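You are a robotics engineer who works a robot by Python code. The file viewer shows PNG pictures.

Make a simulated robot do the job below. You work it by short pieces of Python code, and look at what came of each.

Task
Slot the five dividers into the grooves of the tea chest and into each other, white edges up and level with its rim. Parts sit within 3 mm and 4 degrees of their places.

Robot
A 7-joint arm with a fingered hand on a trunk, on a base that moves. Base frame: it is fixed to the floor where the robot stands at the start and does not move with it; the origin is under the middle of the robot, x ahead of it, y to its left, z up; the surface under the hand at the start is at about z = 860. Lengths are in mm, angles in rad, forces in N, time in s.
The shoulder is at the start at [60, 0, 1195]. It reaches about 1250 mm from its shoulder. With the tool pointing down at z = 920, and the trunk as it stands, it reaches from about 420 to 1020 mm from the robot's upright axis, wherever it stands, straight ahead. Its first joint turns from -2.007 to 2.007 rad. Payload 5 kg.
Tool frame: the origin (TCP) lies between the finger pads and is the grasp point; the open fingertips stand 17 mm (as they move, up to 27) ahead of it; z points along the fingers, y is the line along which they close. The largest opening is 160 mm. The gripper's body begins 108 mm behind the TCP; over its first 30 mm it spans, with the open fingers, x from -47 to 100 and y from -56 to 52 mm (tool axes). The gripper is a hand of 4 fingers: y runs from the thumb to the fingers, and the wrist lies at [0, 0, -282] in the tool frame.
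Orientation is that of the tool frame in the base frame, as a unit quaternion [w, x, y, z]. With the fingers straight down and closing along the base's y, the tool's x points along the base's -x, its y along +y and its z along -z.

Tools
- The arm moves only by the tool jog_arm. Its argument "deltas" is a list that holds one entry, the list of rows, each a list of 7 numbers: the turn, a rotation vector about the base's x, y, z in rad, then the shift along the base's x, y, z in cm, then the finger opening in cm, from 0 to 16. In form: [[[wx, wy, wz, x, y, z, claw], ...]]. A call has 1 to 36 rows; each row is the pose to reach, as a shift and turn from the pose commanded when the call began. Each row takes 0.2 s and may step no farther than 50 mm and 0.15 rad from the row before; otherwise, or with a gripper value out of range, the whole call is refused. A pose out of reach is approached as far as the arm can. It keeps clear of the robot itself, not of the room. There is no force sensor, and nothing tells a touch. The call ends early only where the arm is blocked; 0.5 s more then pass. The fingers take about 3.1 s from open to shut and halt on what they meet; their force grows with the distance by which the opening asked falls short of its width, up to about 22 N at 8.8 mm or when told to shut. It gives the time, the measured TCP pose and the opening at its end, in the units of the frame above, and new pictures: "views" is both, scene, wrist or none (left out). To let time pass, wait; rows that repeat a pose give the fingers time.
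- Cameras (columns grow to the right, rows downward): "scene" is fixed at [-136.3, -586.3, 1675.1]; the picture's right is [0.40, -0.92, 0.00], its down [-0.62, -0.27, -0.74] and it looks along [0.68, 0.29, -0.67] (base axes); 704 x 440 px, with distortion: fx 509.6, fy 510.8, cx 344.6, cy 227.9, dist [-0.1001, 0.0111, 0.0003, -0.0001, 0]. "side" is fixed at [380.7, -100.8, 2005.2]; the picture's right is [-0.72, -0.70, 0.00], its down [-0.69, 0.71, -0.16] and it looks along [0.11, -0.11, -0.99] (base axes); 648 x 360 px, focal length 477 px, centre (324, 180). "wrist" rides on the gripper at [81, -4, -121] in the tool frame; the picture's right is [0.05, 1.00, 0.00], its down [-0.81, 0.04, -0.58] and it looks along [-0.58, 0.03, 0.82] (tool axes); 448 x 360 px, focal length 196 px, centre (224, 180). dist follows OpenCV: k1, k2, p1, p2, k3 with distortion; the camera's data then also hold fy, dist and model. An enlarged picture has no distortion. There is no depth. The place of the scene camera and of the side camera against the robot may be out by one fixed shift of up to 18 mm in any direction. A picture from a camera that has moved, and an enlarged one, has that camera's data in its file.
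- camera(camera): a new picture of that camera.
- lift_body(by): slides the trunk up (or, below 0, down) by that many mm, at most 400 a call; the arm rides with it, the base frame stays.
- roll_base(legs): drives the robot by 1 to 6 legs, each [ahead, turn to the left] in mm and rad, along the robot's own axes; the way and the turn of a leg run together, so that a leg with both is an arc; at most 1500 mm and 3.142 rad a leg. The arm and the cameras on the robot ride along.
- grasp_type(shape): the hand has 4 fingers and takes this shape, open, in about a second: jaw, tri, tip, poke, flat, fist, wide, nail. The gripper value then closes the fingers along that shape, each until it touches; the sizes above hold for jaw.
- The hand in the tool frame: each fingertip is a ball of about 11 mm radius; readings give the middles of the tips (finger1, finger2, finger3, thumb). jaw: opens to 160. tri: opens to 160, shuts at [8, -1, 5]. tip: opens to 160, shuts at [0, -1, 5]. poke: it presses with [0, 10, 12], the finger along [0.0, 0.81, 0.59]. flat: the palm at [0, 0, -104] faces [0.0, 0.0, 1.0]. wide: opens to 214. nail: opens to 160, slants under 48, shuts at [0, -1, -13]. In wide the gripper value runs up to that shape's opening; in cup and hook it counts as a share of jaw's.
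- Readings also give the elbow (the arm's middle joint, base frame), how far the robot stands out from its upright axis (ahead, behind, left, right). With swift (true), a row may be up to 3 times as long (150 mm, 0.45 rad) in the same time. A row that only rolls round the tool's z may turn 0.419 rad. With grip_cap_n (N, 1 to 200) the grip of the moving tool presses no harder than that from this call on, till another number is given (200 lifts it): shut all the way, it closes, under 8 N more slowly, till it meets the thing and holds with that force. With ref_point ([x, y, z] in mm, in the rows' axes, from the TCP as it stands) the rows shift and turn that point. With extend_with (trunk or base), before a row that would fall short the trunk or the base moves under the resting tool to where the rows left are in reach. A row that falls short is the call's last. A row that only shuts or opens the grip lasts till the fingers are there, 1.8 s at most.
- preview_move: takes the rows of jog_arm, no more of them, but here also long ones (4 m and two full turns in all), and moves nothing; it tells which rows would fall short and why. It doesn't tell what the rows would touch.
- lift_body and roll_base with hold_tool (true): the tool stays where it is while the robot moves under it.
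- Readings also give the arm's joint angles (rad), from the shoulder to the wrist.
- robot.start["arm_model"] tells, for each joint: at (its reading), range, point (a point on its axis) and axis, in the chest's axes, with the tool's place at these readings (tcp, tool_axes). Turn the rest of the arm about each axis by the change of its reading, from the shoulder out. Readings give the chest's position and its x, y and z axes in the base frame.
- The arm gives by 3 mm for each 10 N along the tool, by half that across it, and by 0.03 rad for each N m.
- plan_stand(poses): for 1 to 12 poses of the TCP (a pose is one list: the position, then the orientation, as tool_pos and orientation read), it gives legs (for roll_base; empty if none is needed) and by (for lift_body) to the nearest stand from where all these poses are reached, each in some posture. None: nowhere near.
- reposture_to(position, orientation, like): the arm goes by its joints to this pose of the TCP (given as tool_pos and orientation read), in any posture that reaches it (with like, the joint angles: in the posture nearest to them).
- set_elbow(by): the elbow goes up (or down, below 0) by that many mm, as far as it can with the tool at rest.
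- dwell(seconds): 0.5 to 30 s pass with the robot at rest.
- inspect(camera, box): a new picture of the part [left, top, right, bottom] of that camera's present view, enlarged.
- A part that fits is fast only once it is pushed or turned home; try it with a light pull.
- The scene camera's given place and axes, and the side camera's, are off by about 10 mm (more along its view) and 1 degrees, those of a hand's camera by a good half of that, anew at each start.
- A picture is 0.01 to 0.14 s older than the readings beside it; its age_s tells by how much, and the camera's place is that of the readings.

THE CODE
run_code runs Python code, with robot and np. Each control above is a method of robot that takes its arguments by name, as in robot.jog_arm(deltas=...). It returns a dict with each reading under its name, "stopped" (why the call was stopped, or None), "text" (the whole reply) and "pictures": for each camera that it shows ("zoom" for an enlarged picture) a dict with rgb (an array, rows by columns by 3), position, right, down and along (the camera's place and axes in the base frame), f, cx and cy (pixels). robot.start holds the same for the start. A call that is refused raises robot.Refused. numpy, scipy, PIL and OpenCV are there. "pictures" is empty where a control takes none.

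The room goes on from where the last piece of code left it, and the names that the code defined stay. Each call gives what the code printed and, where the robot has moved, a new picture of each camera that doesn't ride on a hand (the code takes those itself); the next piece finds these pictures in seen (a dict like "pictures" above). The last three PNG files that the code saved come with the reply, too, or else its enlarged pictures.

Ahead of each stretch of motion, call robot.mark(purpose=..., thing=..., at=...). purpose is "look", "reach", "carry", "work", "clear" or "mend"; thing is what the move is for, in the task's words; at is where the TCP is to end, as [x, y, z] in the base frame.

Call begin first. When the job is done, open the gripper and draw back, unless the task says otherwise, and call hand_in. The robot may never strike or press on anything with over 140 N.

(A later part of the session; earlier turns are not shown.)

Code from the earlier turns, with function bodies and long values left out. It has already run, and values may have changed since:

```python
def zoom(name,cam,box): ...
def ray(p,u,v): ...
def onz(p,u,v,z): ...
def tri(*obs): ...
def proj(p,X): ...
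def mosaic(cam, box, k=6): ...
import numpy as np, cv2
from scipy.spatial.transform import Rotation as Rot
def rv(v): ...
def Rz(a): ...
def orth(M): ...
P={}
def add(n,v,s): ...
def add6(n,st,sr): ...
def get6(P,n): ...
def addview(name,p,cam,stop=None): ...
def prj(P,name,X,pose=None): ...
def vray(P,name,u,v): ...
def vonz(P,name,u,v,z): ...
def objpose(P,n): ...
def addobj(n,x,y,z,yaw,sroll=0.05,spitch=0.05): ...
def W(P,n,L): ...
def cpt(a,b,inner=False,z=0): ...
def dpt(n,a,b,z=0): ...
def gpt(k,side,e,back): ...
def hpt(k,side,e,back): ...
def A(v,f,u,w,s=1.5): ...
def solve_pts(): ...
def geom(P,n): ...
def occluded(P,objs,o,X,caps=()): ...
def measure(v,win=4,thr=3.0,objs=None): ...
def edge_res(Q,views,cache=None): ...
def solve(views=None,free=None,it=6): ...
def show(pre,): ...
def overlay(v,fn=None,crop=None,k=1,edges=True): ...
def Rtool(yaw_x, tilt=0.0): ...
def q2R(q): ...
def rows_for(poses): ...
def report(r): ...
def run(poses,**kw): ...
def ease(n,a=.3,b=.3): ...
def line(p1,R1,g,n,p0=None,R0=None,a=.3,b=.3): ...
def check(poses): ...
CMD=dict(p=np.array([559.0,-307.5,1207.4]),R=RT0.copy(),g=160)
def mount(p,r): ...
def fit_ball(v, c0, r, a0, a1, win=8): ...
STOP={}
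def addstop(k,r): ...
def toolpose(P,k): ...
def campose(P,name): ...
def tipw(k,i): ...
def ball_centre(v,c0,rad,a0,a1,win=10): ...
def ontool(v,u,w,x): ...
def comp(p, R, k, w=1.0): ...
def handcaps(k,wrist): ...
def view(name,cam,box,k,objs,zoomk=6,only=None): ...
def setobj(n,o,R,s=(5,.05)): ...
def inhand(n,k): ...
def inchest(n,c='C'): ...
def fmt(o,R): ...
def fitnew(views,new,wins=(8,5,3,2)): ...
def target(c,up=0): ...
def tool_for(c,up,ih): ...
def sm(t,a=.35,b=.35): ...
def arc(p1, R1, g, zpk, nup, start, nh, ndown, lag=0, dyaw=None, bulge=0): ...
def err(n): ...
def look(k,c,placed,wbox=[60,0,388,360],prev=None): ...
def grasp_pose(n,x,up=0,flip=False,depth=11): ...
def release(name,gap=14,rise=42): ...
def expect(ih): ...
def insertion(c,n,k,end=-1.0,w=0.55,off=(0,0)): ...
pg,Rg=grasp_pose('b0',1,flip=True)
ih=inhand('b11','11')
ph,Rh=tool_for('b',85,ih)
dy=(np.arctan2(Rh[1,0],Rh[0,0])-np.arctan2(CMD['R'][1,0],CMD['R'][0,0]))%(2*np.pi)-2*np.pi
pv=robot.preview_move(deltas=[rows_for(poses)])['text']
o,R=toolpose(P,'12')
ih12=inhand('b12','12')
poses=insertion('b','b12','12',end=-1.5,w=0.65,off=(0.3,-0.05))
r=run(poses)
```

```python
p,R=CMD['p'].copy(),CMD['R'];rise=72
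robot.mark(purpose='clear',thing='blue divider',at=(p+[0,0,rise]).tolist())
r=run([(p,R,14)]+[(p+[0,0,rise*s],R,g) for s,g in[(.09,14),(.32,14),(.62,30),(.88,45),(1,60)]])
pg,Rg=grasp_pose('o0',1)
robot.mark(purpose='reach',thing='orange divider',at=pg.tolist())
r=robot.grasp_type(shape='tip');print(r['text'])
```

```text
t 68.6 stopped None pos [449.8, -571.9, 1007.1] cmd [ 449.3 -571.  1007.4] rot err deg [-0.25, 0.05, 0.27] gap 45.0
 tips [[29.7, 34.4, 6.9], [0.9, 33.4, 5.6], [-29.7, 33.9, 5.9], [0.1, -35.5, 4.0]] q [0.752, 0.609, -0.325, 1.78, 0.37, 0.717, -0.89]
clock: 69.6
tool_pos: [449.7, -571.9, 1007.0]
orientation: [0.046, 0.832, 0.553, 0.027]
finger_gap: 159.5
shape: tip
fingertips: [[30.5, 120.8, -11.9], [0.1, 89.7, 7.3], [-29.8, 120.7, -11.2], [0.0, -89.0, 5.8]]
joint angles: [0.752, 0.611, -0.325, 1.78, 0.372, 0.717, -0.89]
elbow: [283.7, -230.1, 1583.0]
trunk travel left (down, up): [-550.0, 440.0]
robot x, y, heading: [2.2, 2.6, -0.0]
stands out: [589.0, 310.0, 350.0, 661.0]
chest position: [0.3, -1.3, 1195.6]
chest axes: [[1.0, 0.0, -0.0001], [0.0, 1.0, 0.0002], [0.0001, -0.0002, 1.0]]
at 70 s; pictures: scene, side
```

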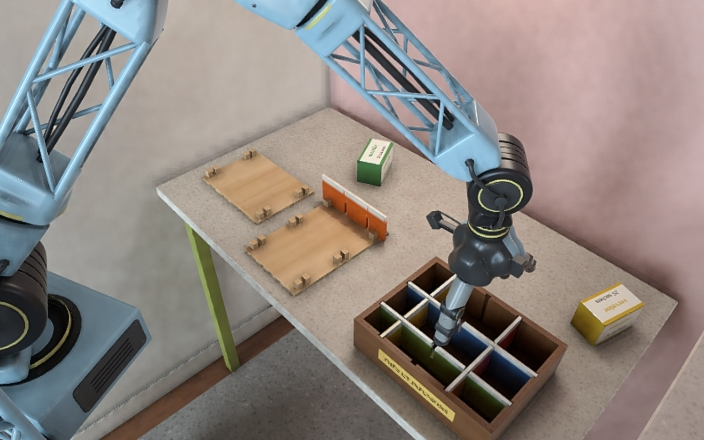

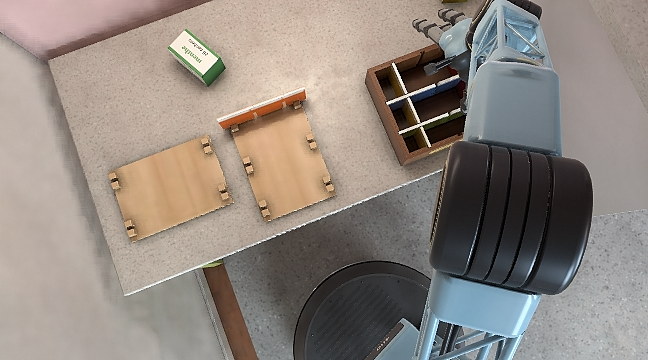

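```python
CMD['g']=160;TILT=np.radians(5.0)
p1,R1=grasp_pose('o0',1,up=38,depth=9.5)
poses=arc(p1,R1,26,1010,3,0,14,7,lag=1);print(check(poses),p1)
pv=robot.preview_move(deltas=[rows_for(poses)])['text'];print(pv);assert 'every row is in reach' in pv
r=run(poses);addstop('14',r)
def handcaps(k,wrist):
    o,R=toolpose(P,k);rd=STOP[k]['r'];T=np.array(rd['fingertips']);C=[]
    def chain(pts,rs,world=False):
        for (a,ra),(b,rb) in zip(zip(pts,rs),zip(pts[1:],rs[1:])):
            a,b=np.array(a,float),np.array(b,float);n=int(np.linalg.norm(b-a)/(.4*min(ra,rb)))+2
            for s in np.linspace(0,1,n): c=a+s*(b-a);C.append((c if world else o+R@c,ra+s*(rb-ra)))
    for x,t in zip((30,0,-30),T[:3]):
        d=t[1]-28
        if t[1]>100: chain([(x,t[1],t[2]),(x,110,-35),(x,80,-65),(x,40,-105)],[13,18,20,16])
        else: chain([(x,t[1],t[2]),(x,44+.85*d,-15),(x,57+.55*d,-54),(x,40,-105)],[12,16,18,16])
    d=T[3][1]+30;chain([(0,T[3][1],4),(0,-39+.85*d,-19),(0,-62+.55*d,-55),(0,-40,-105)],[13,18,22,19])
    if not wrist:
        for c,r_ in [((0,0,-145),62),((25,25,-130),38),((-25,25,-130),38),((0,-30,-130),42),((81,-4,-128),27),((55,0,-135),18),((-48,0,-115),22)]: C.append((o+R@np.array(c,float),r_))
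        chain([(0,0,-190),(0,0,-290)],[45,62]);chain([o+R@[0,0,-282],rd['elbow'],np.array(rd['chest position'])+[60,0,0]],[65,100,100],True)
    return C
for c in 'ygrb': setobj(c+'14',*objpose(P,c+'13'))
PL=[c+'14' for c in 'ygrb']
view('W14','wrist',[60,0,448,360],'14',['o0','C'],3);view('S14','scene',[290,130,420,270],'14',['o0'])
view('S14c','scene',[345,245,580,440],'14',['C']+PL);view('T14c','side',[358,18,535,172],'14',['C']+PL)
fitnew(['W14','S14','S14c','T14c'],PL+['n_14']);print(solve());[err(n) for n in PL];print(fmt(*inhand('o0','14')))
o,R=toolpose(P,'14');print('tracking',o-CMD['p'],np.round(np.degrees(Rot.from_matrix(R@CMD['R'].T).as_rotvec()),2).tolist())
overlay('W14',edges=False);overlay('S14',edges=False);overlay('T14c',edges=False)
```

```text
(15, np.float64(38.6), 0.003) [ 713.  -243.4  977.1]
every row is in reach
fingertips at the last pose, as now bent (base frame): [[834.0, -266.0, 1000.0], [795.0, -281.0, 978.0], [808.0, -320.0, 1000.0], [633.0, -207.0, 964.0]]
t 73.1 stopped None pos [713.4, -243.5, 978.1] cmd [ 713.  -243.4  977.1] rot err deg [-0.35, -0.15, -0.02] gap 26.9
 tips [[29.9, 125.5, -15.4], [0.2, 23.5, 5.9], [-30.4, 122.8, -13.5], [0.3, -25.9, 3.7]] q [0.096, 0.661, -0.347, 1.773, 0.33, 0.668, -0.185]
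[20, 18, 137, 128] (606, 0.5078269678576446)
(7506, 0.49853932455913647)
y14 offset in chest axes (s,t,z): top mid [0.57, 0.05, -0.01] bottom ends [0.62, 0.04, -0.0] [0.65, 0.04, -0.01] rot deg [-0.0, -0.05, -0.01]
g14 offset in chest axes (s,t,z): top mid [0.29, 0.36, 0.11] bottom ends [0.38, 0.49, -0.06] [0.38, 0.17, 0.28] rot deg [-0.02, -0.07, -0.06]
r14 offset in chest axes (s,t,z): top mid [0.61, 0.04, 0.22] bottom ends [0.68, 0.08, 0.15] [0.7, 0.08, 0.29] rot deg [0.04, -0.06, -0.01]
b14 offset in chest axes (s,t,z): top mid [0.93, 0.57, 0.15] bottom ends [1.03, 0.55, 0.35] [1.03, 0.73, -0.05] rot deg [0.05, -0.08, -0.04]
([1.23, -4.22, 34.2], 'ypr', [-179.93, -0.2, 174.94])
tracking [ 0.5 -0.3  0.9] [-0.29, -0.14, 0.04]
at 73 s; pictures: scene, side, ov_W14.png, ov_S14.png, ov_T14c.png
```

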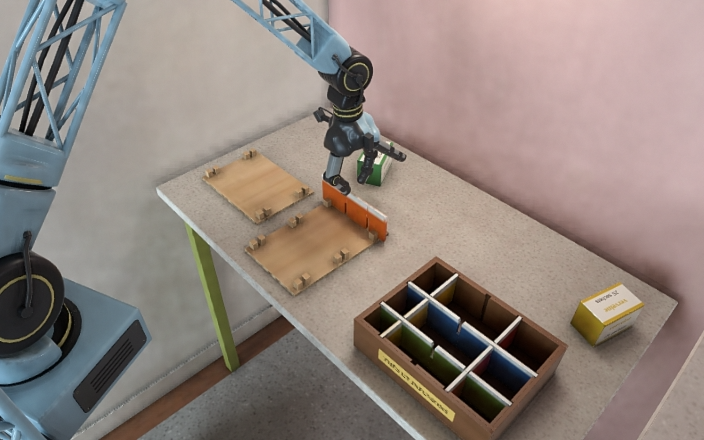

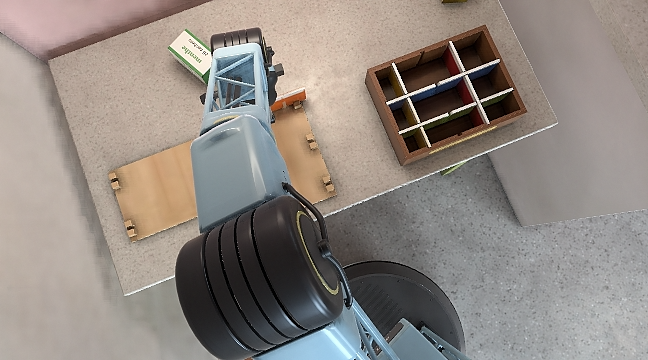

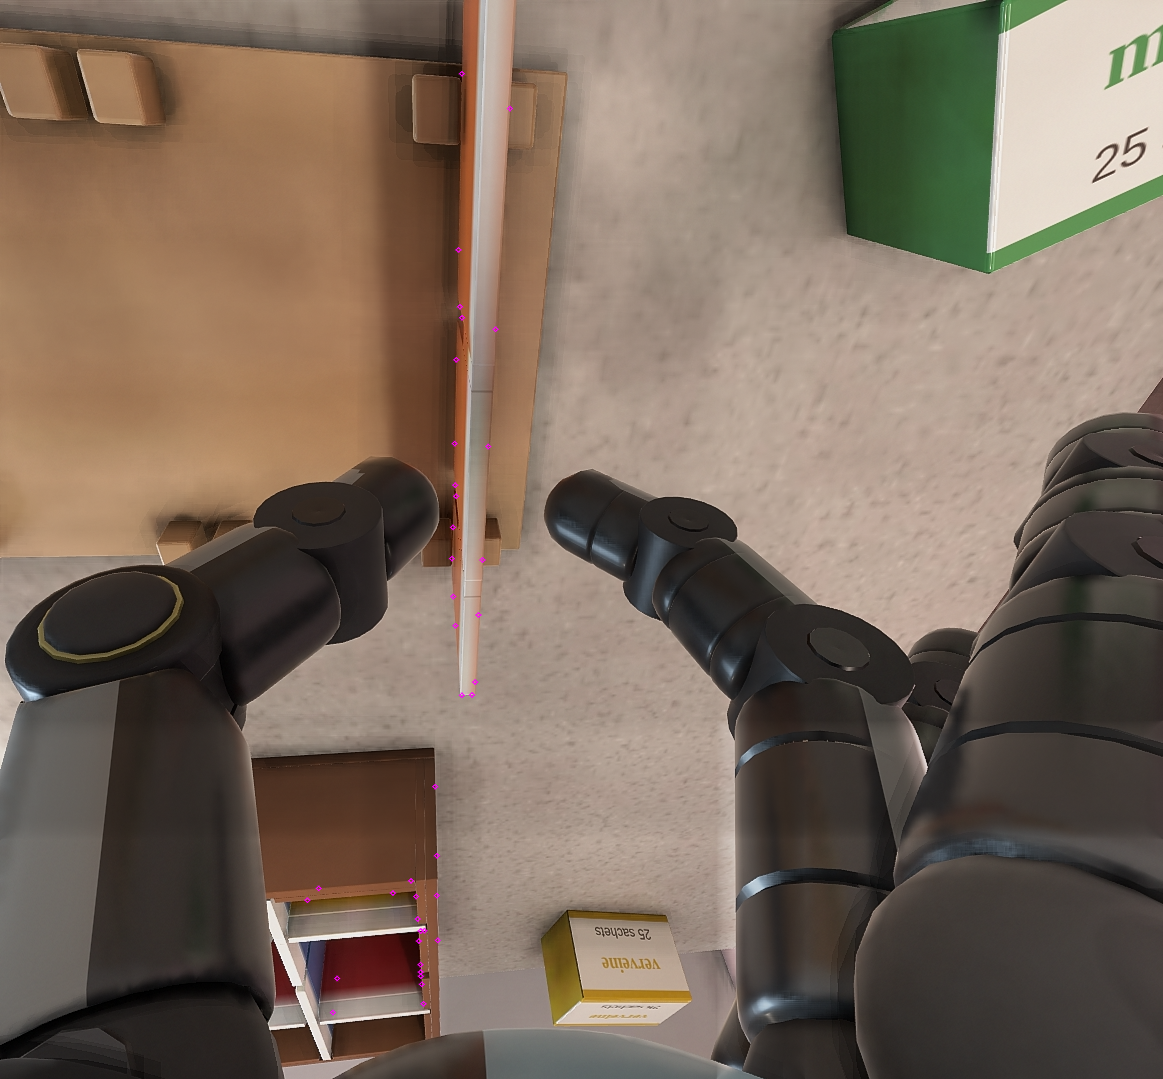

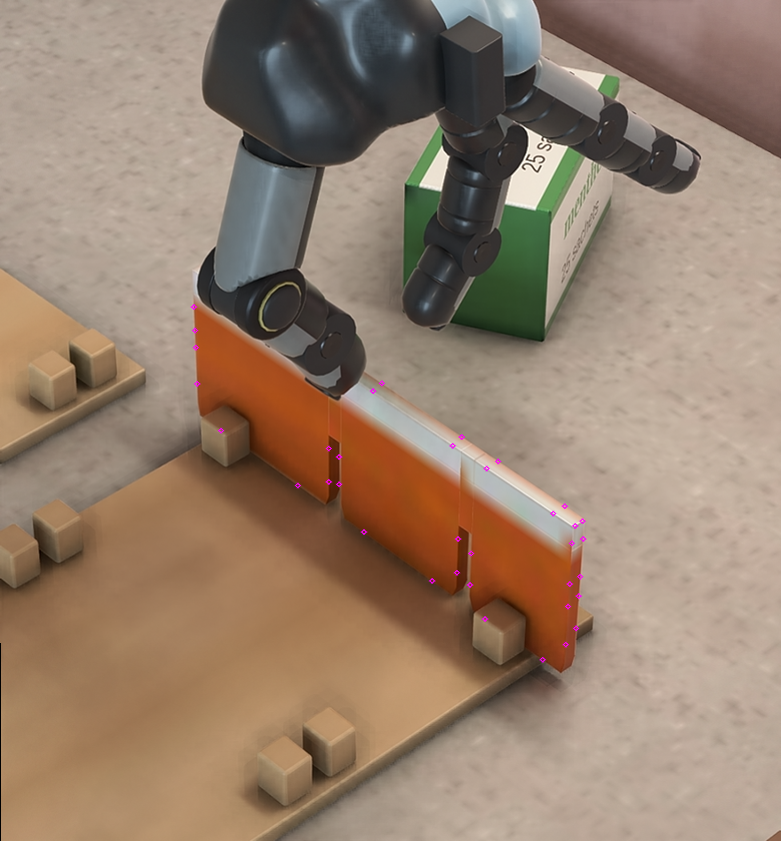

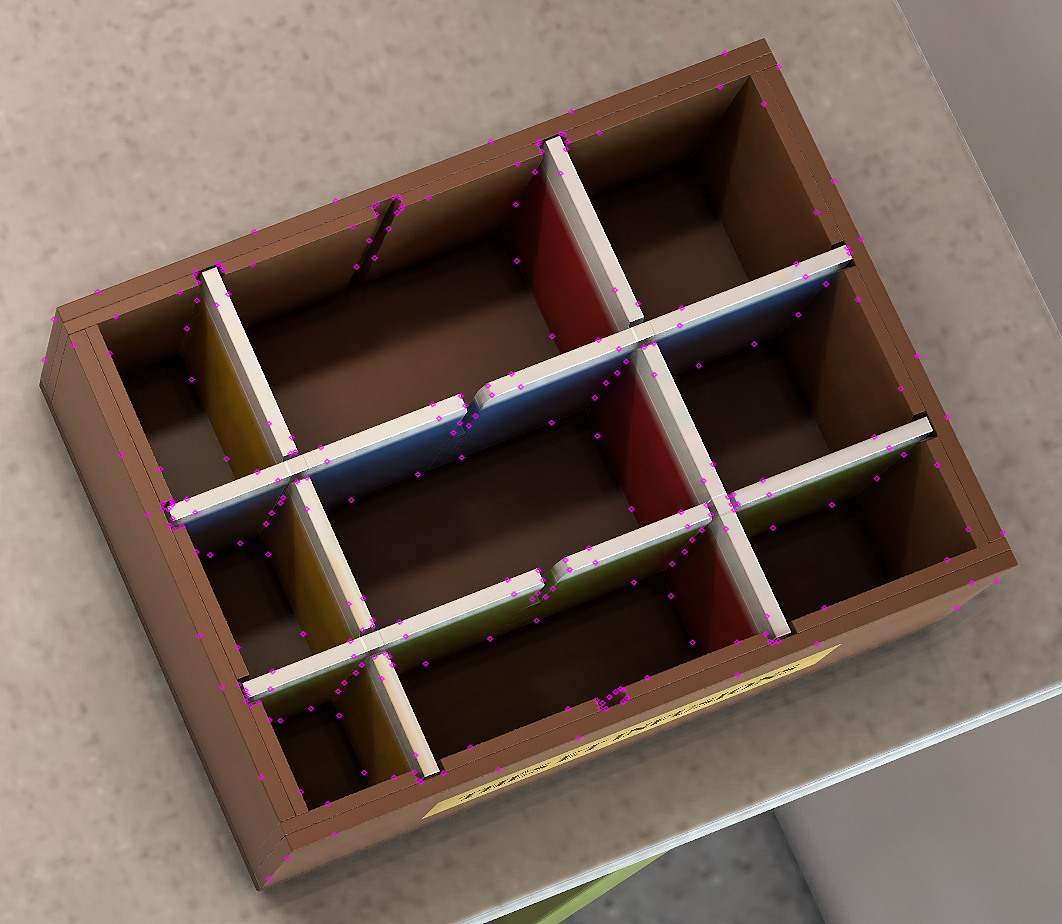

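```python
pg,Rg=grasp_pose('o0',0.5,depth=10.5);pc,Rc=comp(pg,Rg,'14',0.5)
poses=line(pc,Rc,22,4,a=.3,b=.5)+[(pc,Rc,0)];print(check(poses))
robot.mark(purpose='reach',thing='orange divider',at=pg.tolist())
r=run(poses);addstop('15',r)
setobj('o15',*objpose(P,'o0'))
view('W15','wrist',[60,0,448,360],'15',['o15','C'],3);view('S15','scene',[290,130,420,270],'15',['o15'])
fitnew(['W15','S15'],['o15','n_15']);show(['o0','o15']);print(fmt(*inhand('o15','15')))
overlay('W15',edges=False);overlay('S15',edges=False)
```

```text
(5, np.float64(13.9), 0.001)
t 76.0 stopped None pos [714.2, -242.5, 938.1] cmd [ 713.1 -242.8  937.7] rot err deg [0.01, -0.17, 0.03] gap 2.8
 tips [[30.0, 109.6, -2.1], [0.1, 9.3, 6.5], [-30.3, 110.5, -3.0], [0.9, -13.7, 3.3]] q [0.12, 0.716, -0.314, 1.777, 0.354, 0.616, -0.206]
[21, 21] (84, 0.5634689075087779)
o0 x=712.96(0.00) y=-242.28(0.00) z=943.54(0.00) yaw=-114.69(0.00) roll=0.18(0.00) pitch=-0.00(0.00)
o15 x=713.03(0.20) y=-242.12(0.09) z=944.31(0.18) yaw=-114.68(0.03) pitch=-0.23(0.06) roll=-0.58(0.08)
([-0.21, -0.37, -6.63], 'ypr', [-179.99, 0.36, 174.42])
at 76 s; pictures: scene, side, ov_W15.png, ov_S15.png
```

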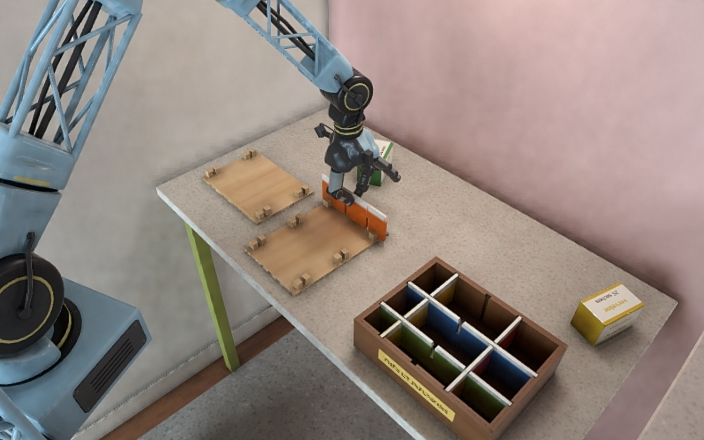

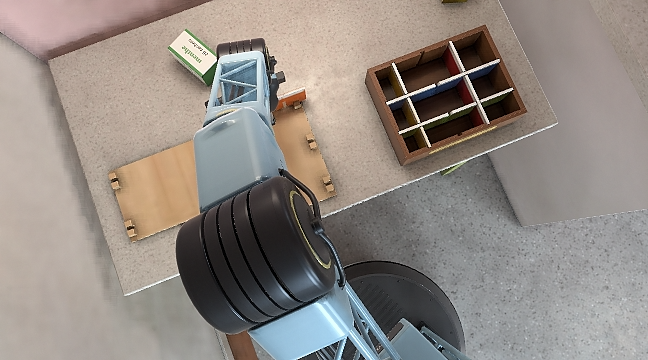

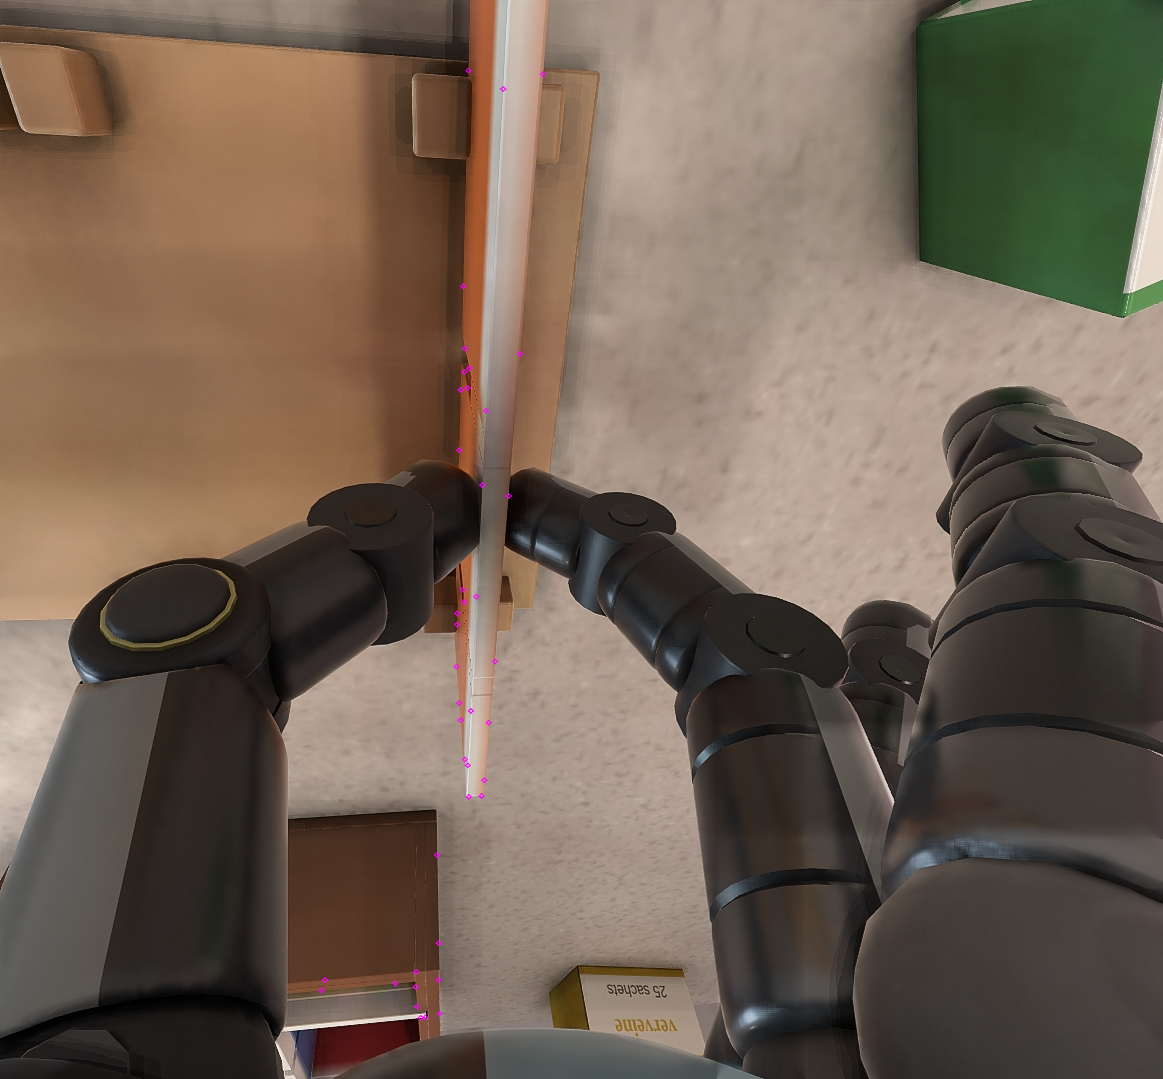

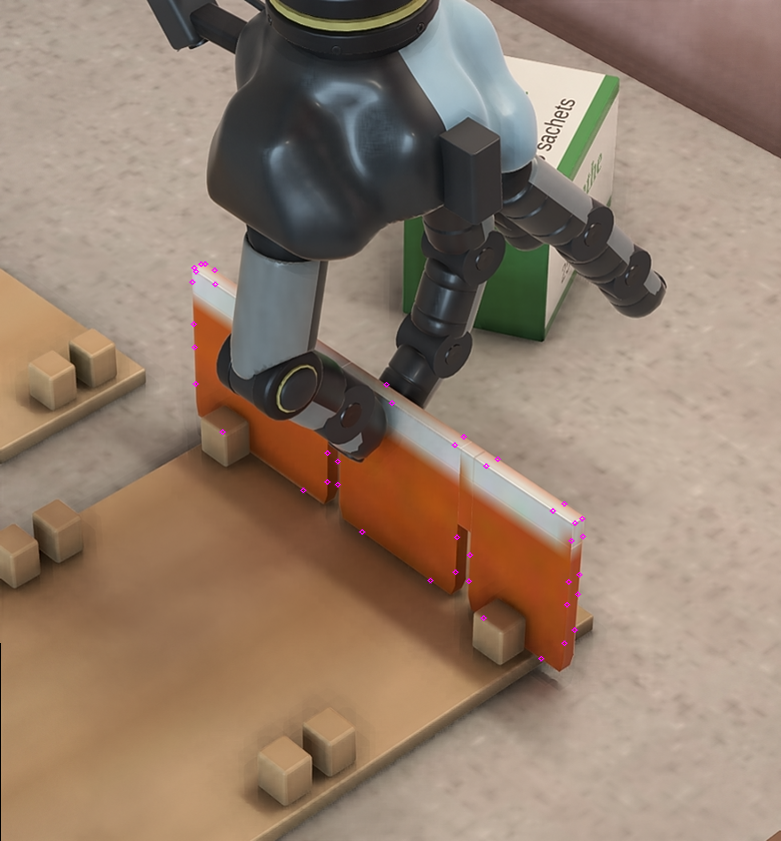

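```python
ih=inhand('o15','15');ph,Rh=tool_for('o',87,ih)
poses=arc(ph,Rh,0,ph[2]+22,8,6,18,7);print(ph,check(poses))
pv=robot.preview_move(deltas=[rows_for(poses)])['text'];print(pv);assert 'every row is in reach' in pv
robot.mark(purpose='carry',thing='orange divider',at=tool_for('o',0,ih)[0].tolist())
r=run(poses);addstop('16',r)
n=look('16','o',PL,prev=ih)
for v in['W16','S16','T16']: overlay(v,'pre_'+v+'.png')
```

```text
[ 434.4 -549.1 1024. ] (24, np.float64(29.4), 0.111)
every row is in reach
fingertips at the last pose, as now bent (base frame): [[418.0, -661.0, 1037.0], [431.0, -558.0, 1019.0], [363.0, -637.0, 1038.0], [440.0, -537.0, 1020.0]]
t 81.3 stopped None pos [434.5, -548.9, 1023.9] cmd [ 434.4 -549.1 1024. ] rot err deg [-0.11, -0.1, 0.15] gap 2.8
 tips [[29.4, 94.8, 5.0], [0.1, 9.3, 6.5], [-29.7, 93.6, 4.0], [0.9, -13.7, 3.3]] q [0.347, 0.686, -0.805, 1.822, 0.56, 0.817, 0.586]
at 81 s; pictures: scene, side, pre_W16.png, pre_S16.png, pre_T16.png
```

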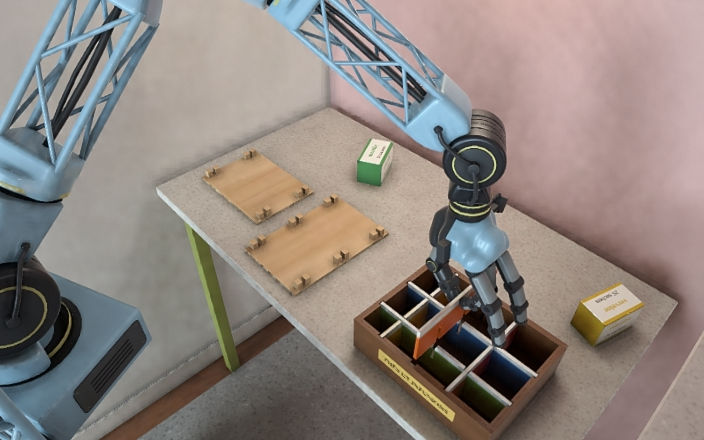

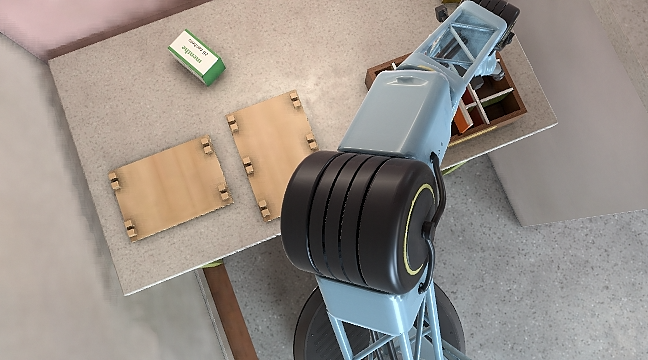

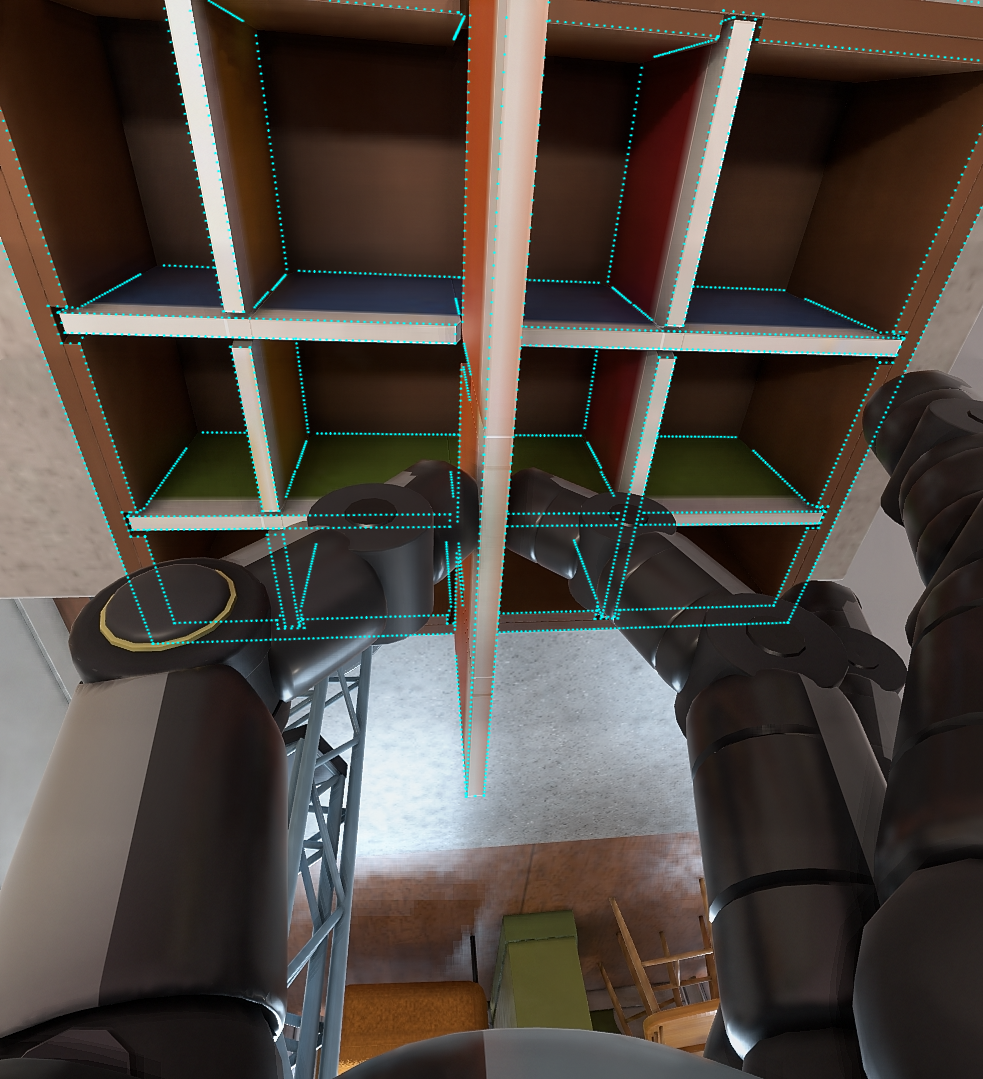

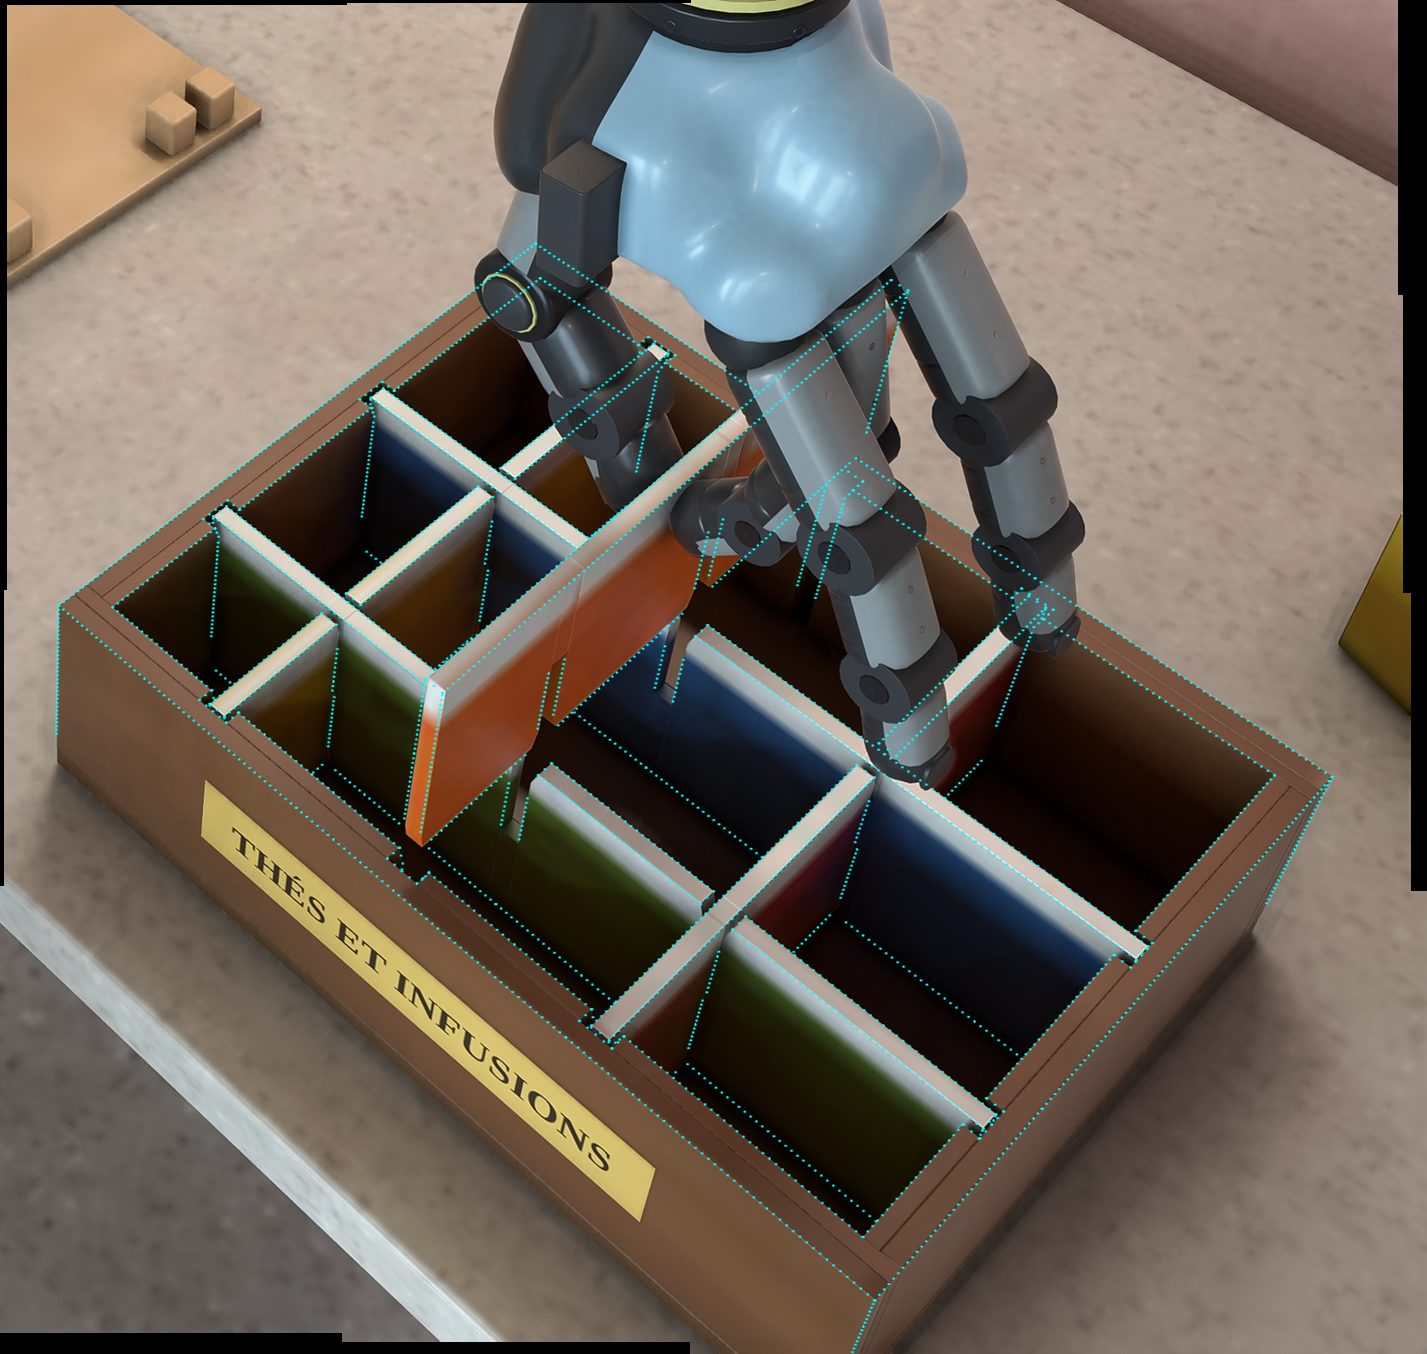

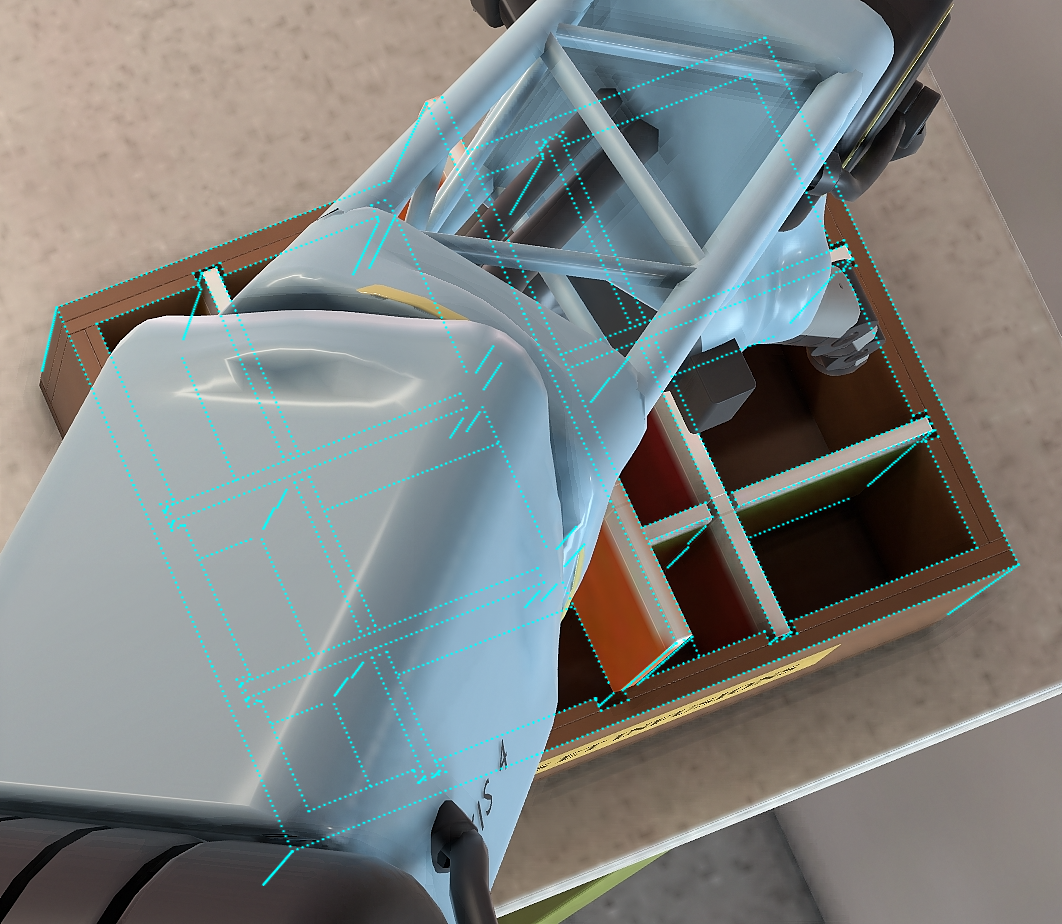

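```python
fitnew(['W16','S16','T16'],['o16','n_16'],wins=(9,6,4,3,2));print(solve());err('o16');print(fmt(*inhand('o16','16')));show(['o16','n_16'])
o,R=toolpose(P,'16');print('tracking',o-CMD['p'],np.round(np.degrees(Rot.from_matrix(R@CMD['R'].T).as_rotvec()),2).tolist())
for v in['W16','S16']: overlay(v)
```

```text
[107, 128, 5] (480, 0.5973911547260173)
(8070, 0.5014592423023885)
o16 offset in chest axes (s,t,z): top mid [-0.37, 0.98, 86.99] bottom ends [-1.14, 1.15, 87.23] [0.04, 1.15, 86.75] rot deg [0.13, 0.14, 0.32]
([0.39, -0.35, -6.57], 'ypr', [179.97, 0.38, 174.2])
o16 x=435.58(0.20) y=-548.10(0.18) z=1030.56(0.47) yaw=156.21(0.04) pitch=0.13(0.07) roll=-0.14(0.04)
n_16 tx=0.38(0.26) rx=-0.03(0.04) ty=0.02(0.26) ry=-0.00(0.05) tz=0.15(0.14) rz=0.12(0.04)
tracking [0.4 0.2 0.1] [-0.14, -0.11, 0.27]
at 81 s; pictures: ov_W16.png, ov_S16.png
```

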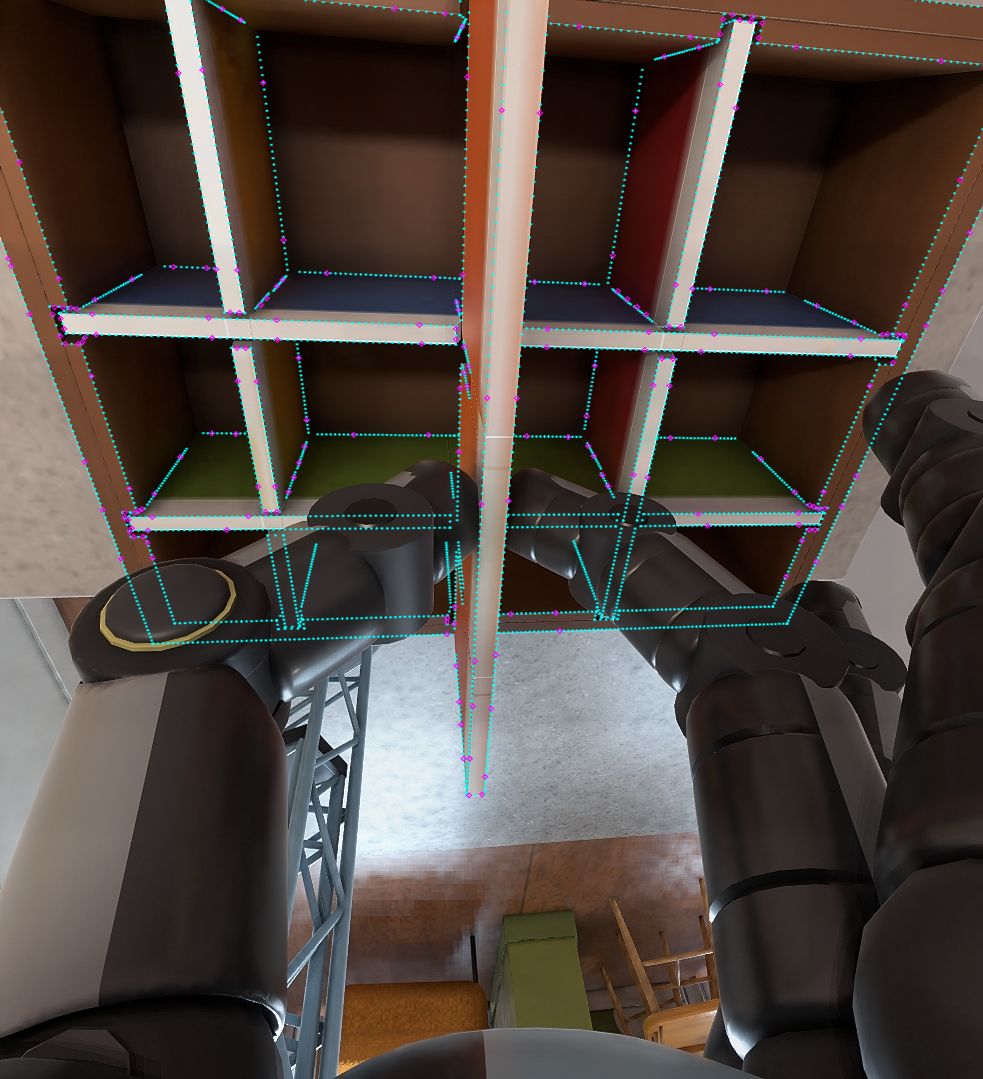

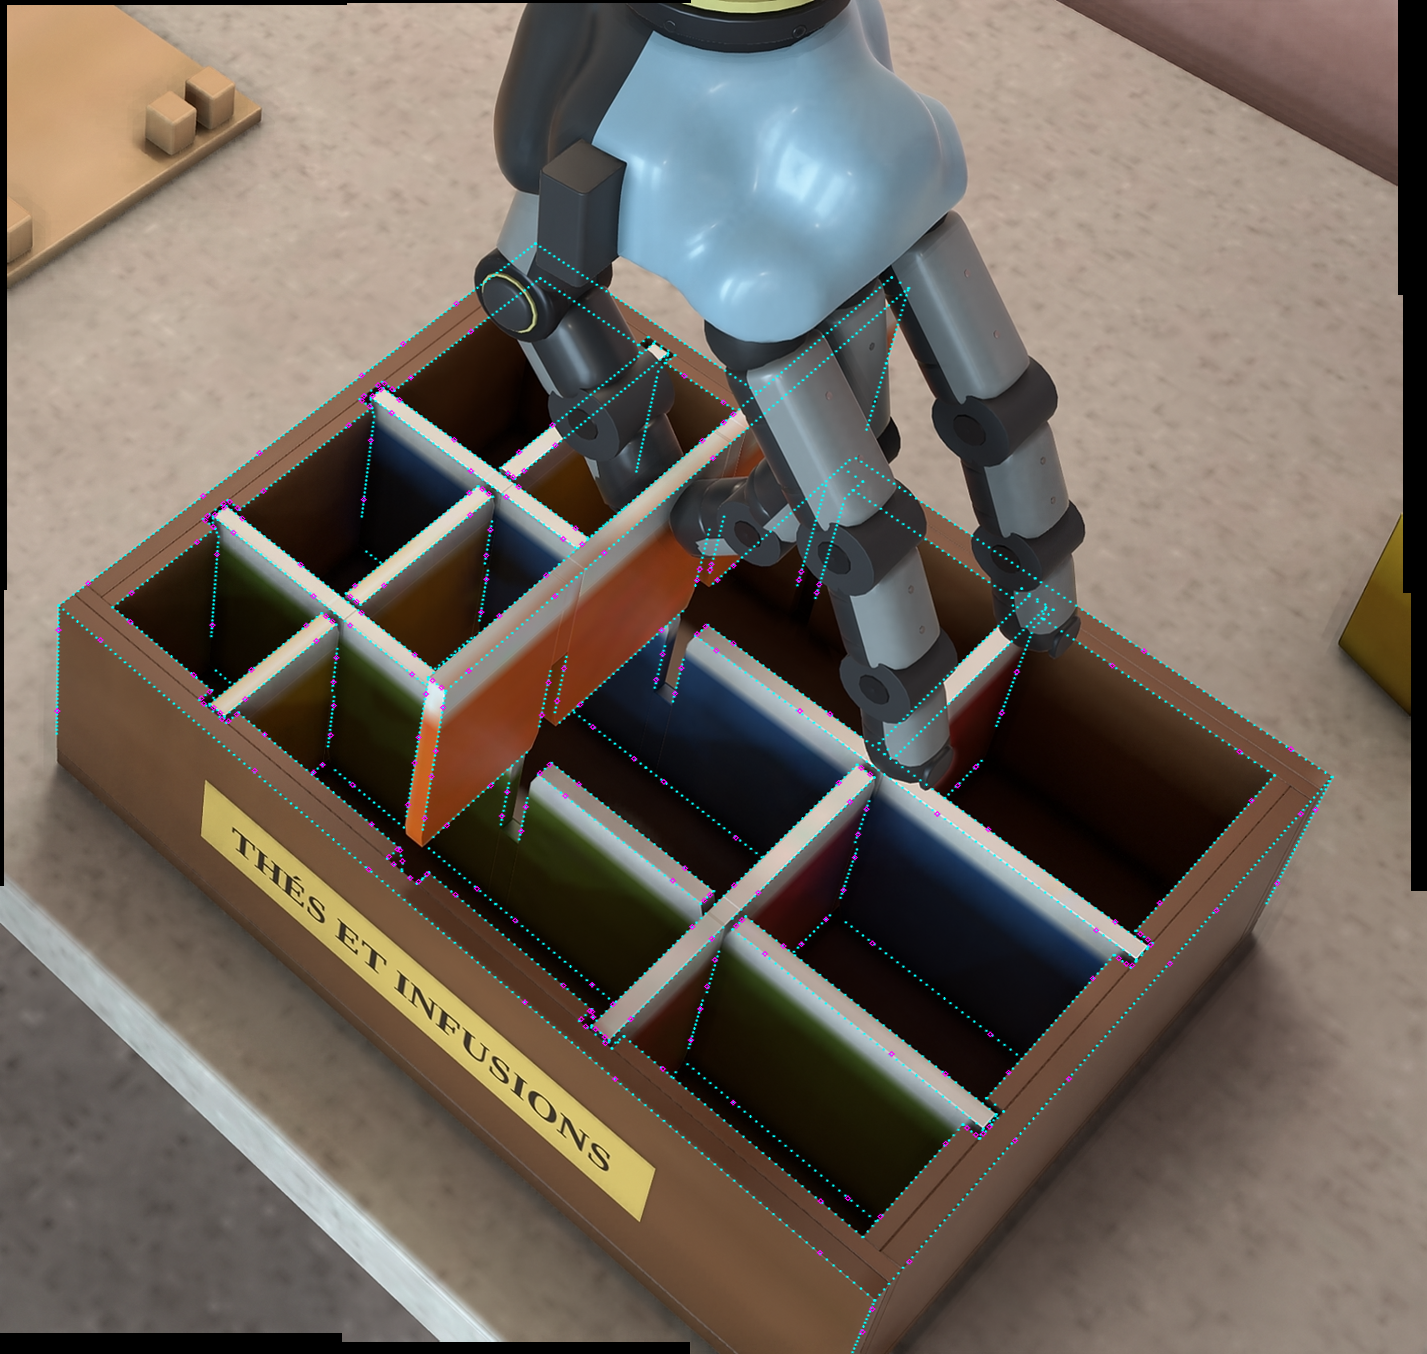

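```python
ih16=inhand('o16','16');Rc=objpose(P,'C')[1];off=Rc@[0.4,0.35,0];poses=[]
for i,u in enumerate([85,81.5,77,72,65,56,46,36,27,20.5,17]):
    p,R=comp(*tool_for('o',u,ih16),'16',0.7);p=p+off
    if i==0: p[:2]=(p[:2]*.6+CMD['p'][:2]*.4)
    poses.append((p,R,0))
print(check(poses))
robot.mark(purpose='carry',thing='orange divider',at=tool_for('o',0,ih16)[0].tolist())
r=run(poses);addstop('17',r)
n=look('17','o',PL,wbox=[60,0,448,360],prev=ih16);fitnew(['W17','S17'],['o17','n_17']);err('o17');print(fmt(*inhand('o17','17')))
o,R=toolpose(P,'17');oc,Rc=objpose(P,'C');print('tips in chest axes',(o+np.array(r['fingertips'])@R.T-oc)@Rc)
overlay('W17',edges=False);overlay('S17',edges=False)
```

```text
(11, np.float64(10.0), 0.005)
t 83.8 stopped None pos [435.2, -549.7, 955.8] cmd [ 433.7 -549.5  954. ] rot err deg [-0.15, 0.12, 0.01] gap 2.8
 tips [[29.4, 94.8, 5.0], [0.1, 9.3, 6.5], [-29.7, 93.6, 4.0], [0.9, -13.7, 3.3]] q [0.4, 0.77, -0.728, 1.841, 0.625, 0.716, 0.552]
[69, 105] (348, 0.5940822249123029)
o17 offset in chest axes (s,t,z): top mid [1.27, 0.45, 18.82] bottom ends [-0.76, 0.71, 19.23] [-0.7, 0.72, 18.46] rot deg [0.21, 1.53, 0.02]
([0.27, -0.05, -7.03], 'ypr', [179.88, -0.01, 172.48])
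tips in chest axes [[ 81.9  29.4  16.9]
 [ -3.    0.3   6.3]
 [ 80.5 -29.7  17.5]
 [-26.2   1.1   7.1]]
at 84 s; pictures: scene, side, ov_W17.png, ov_S17.png
```

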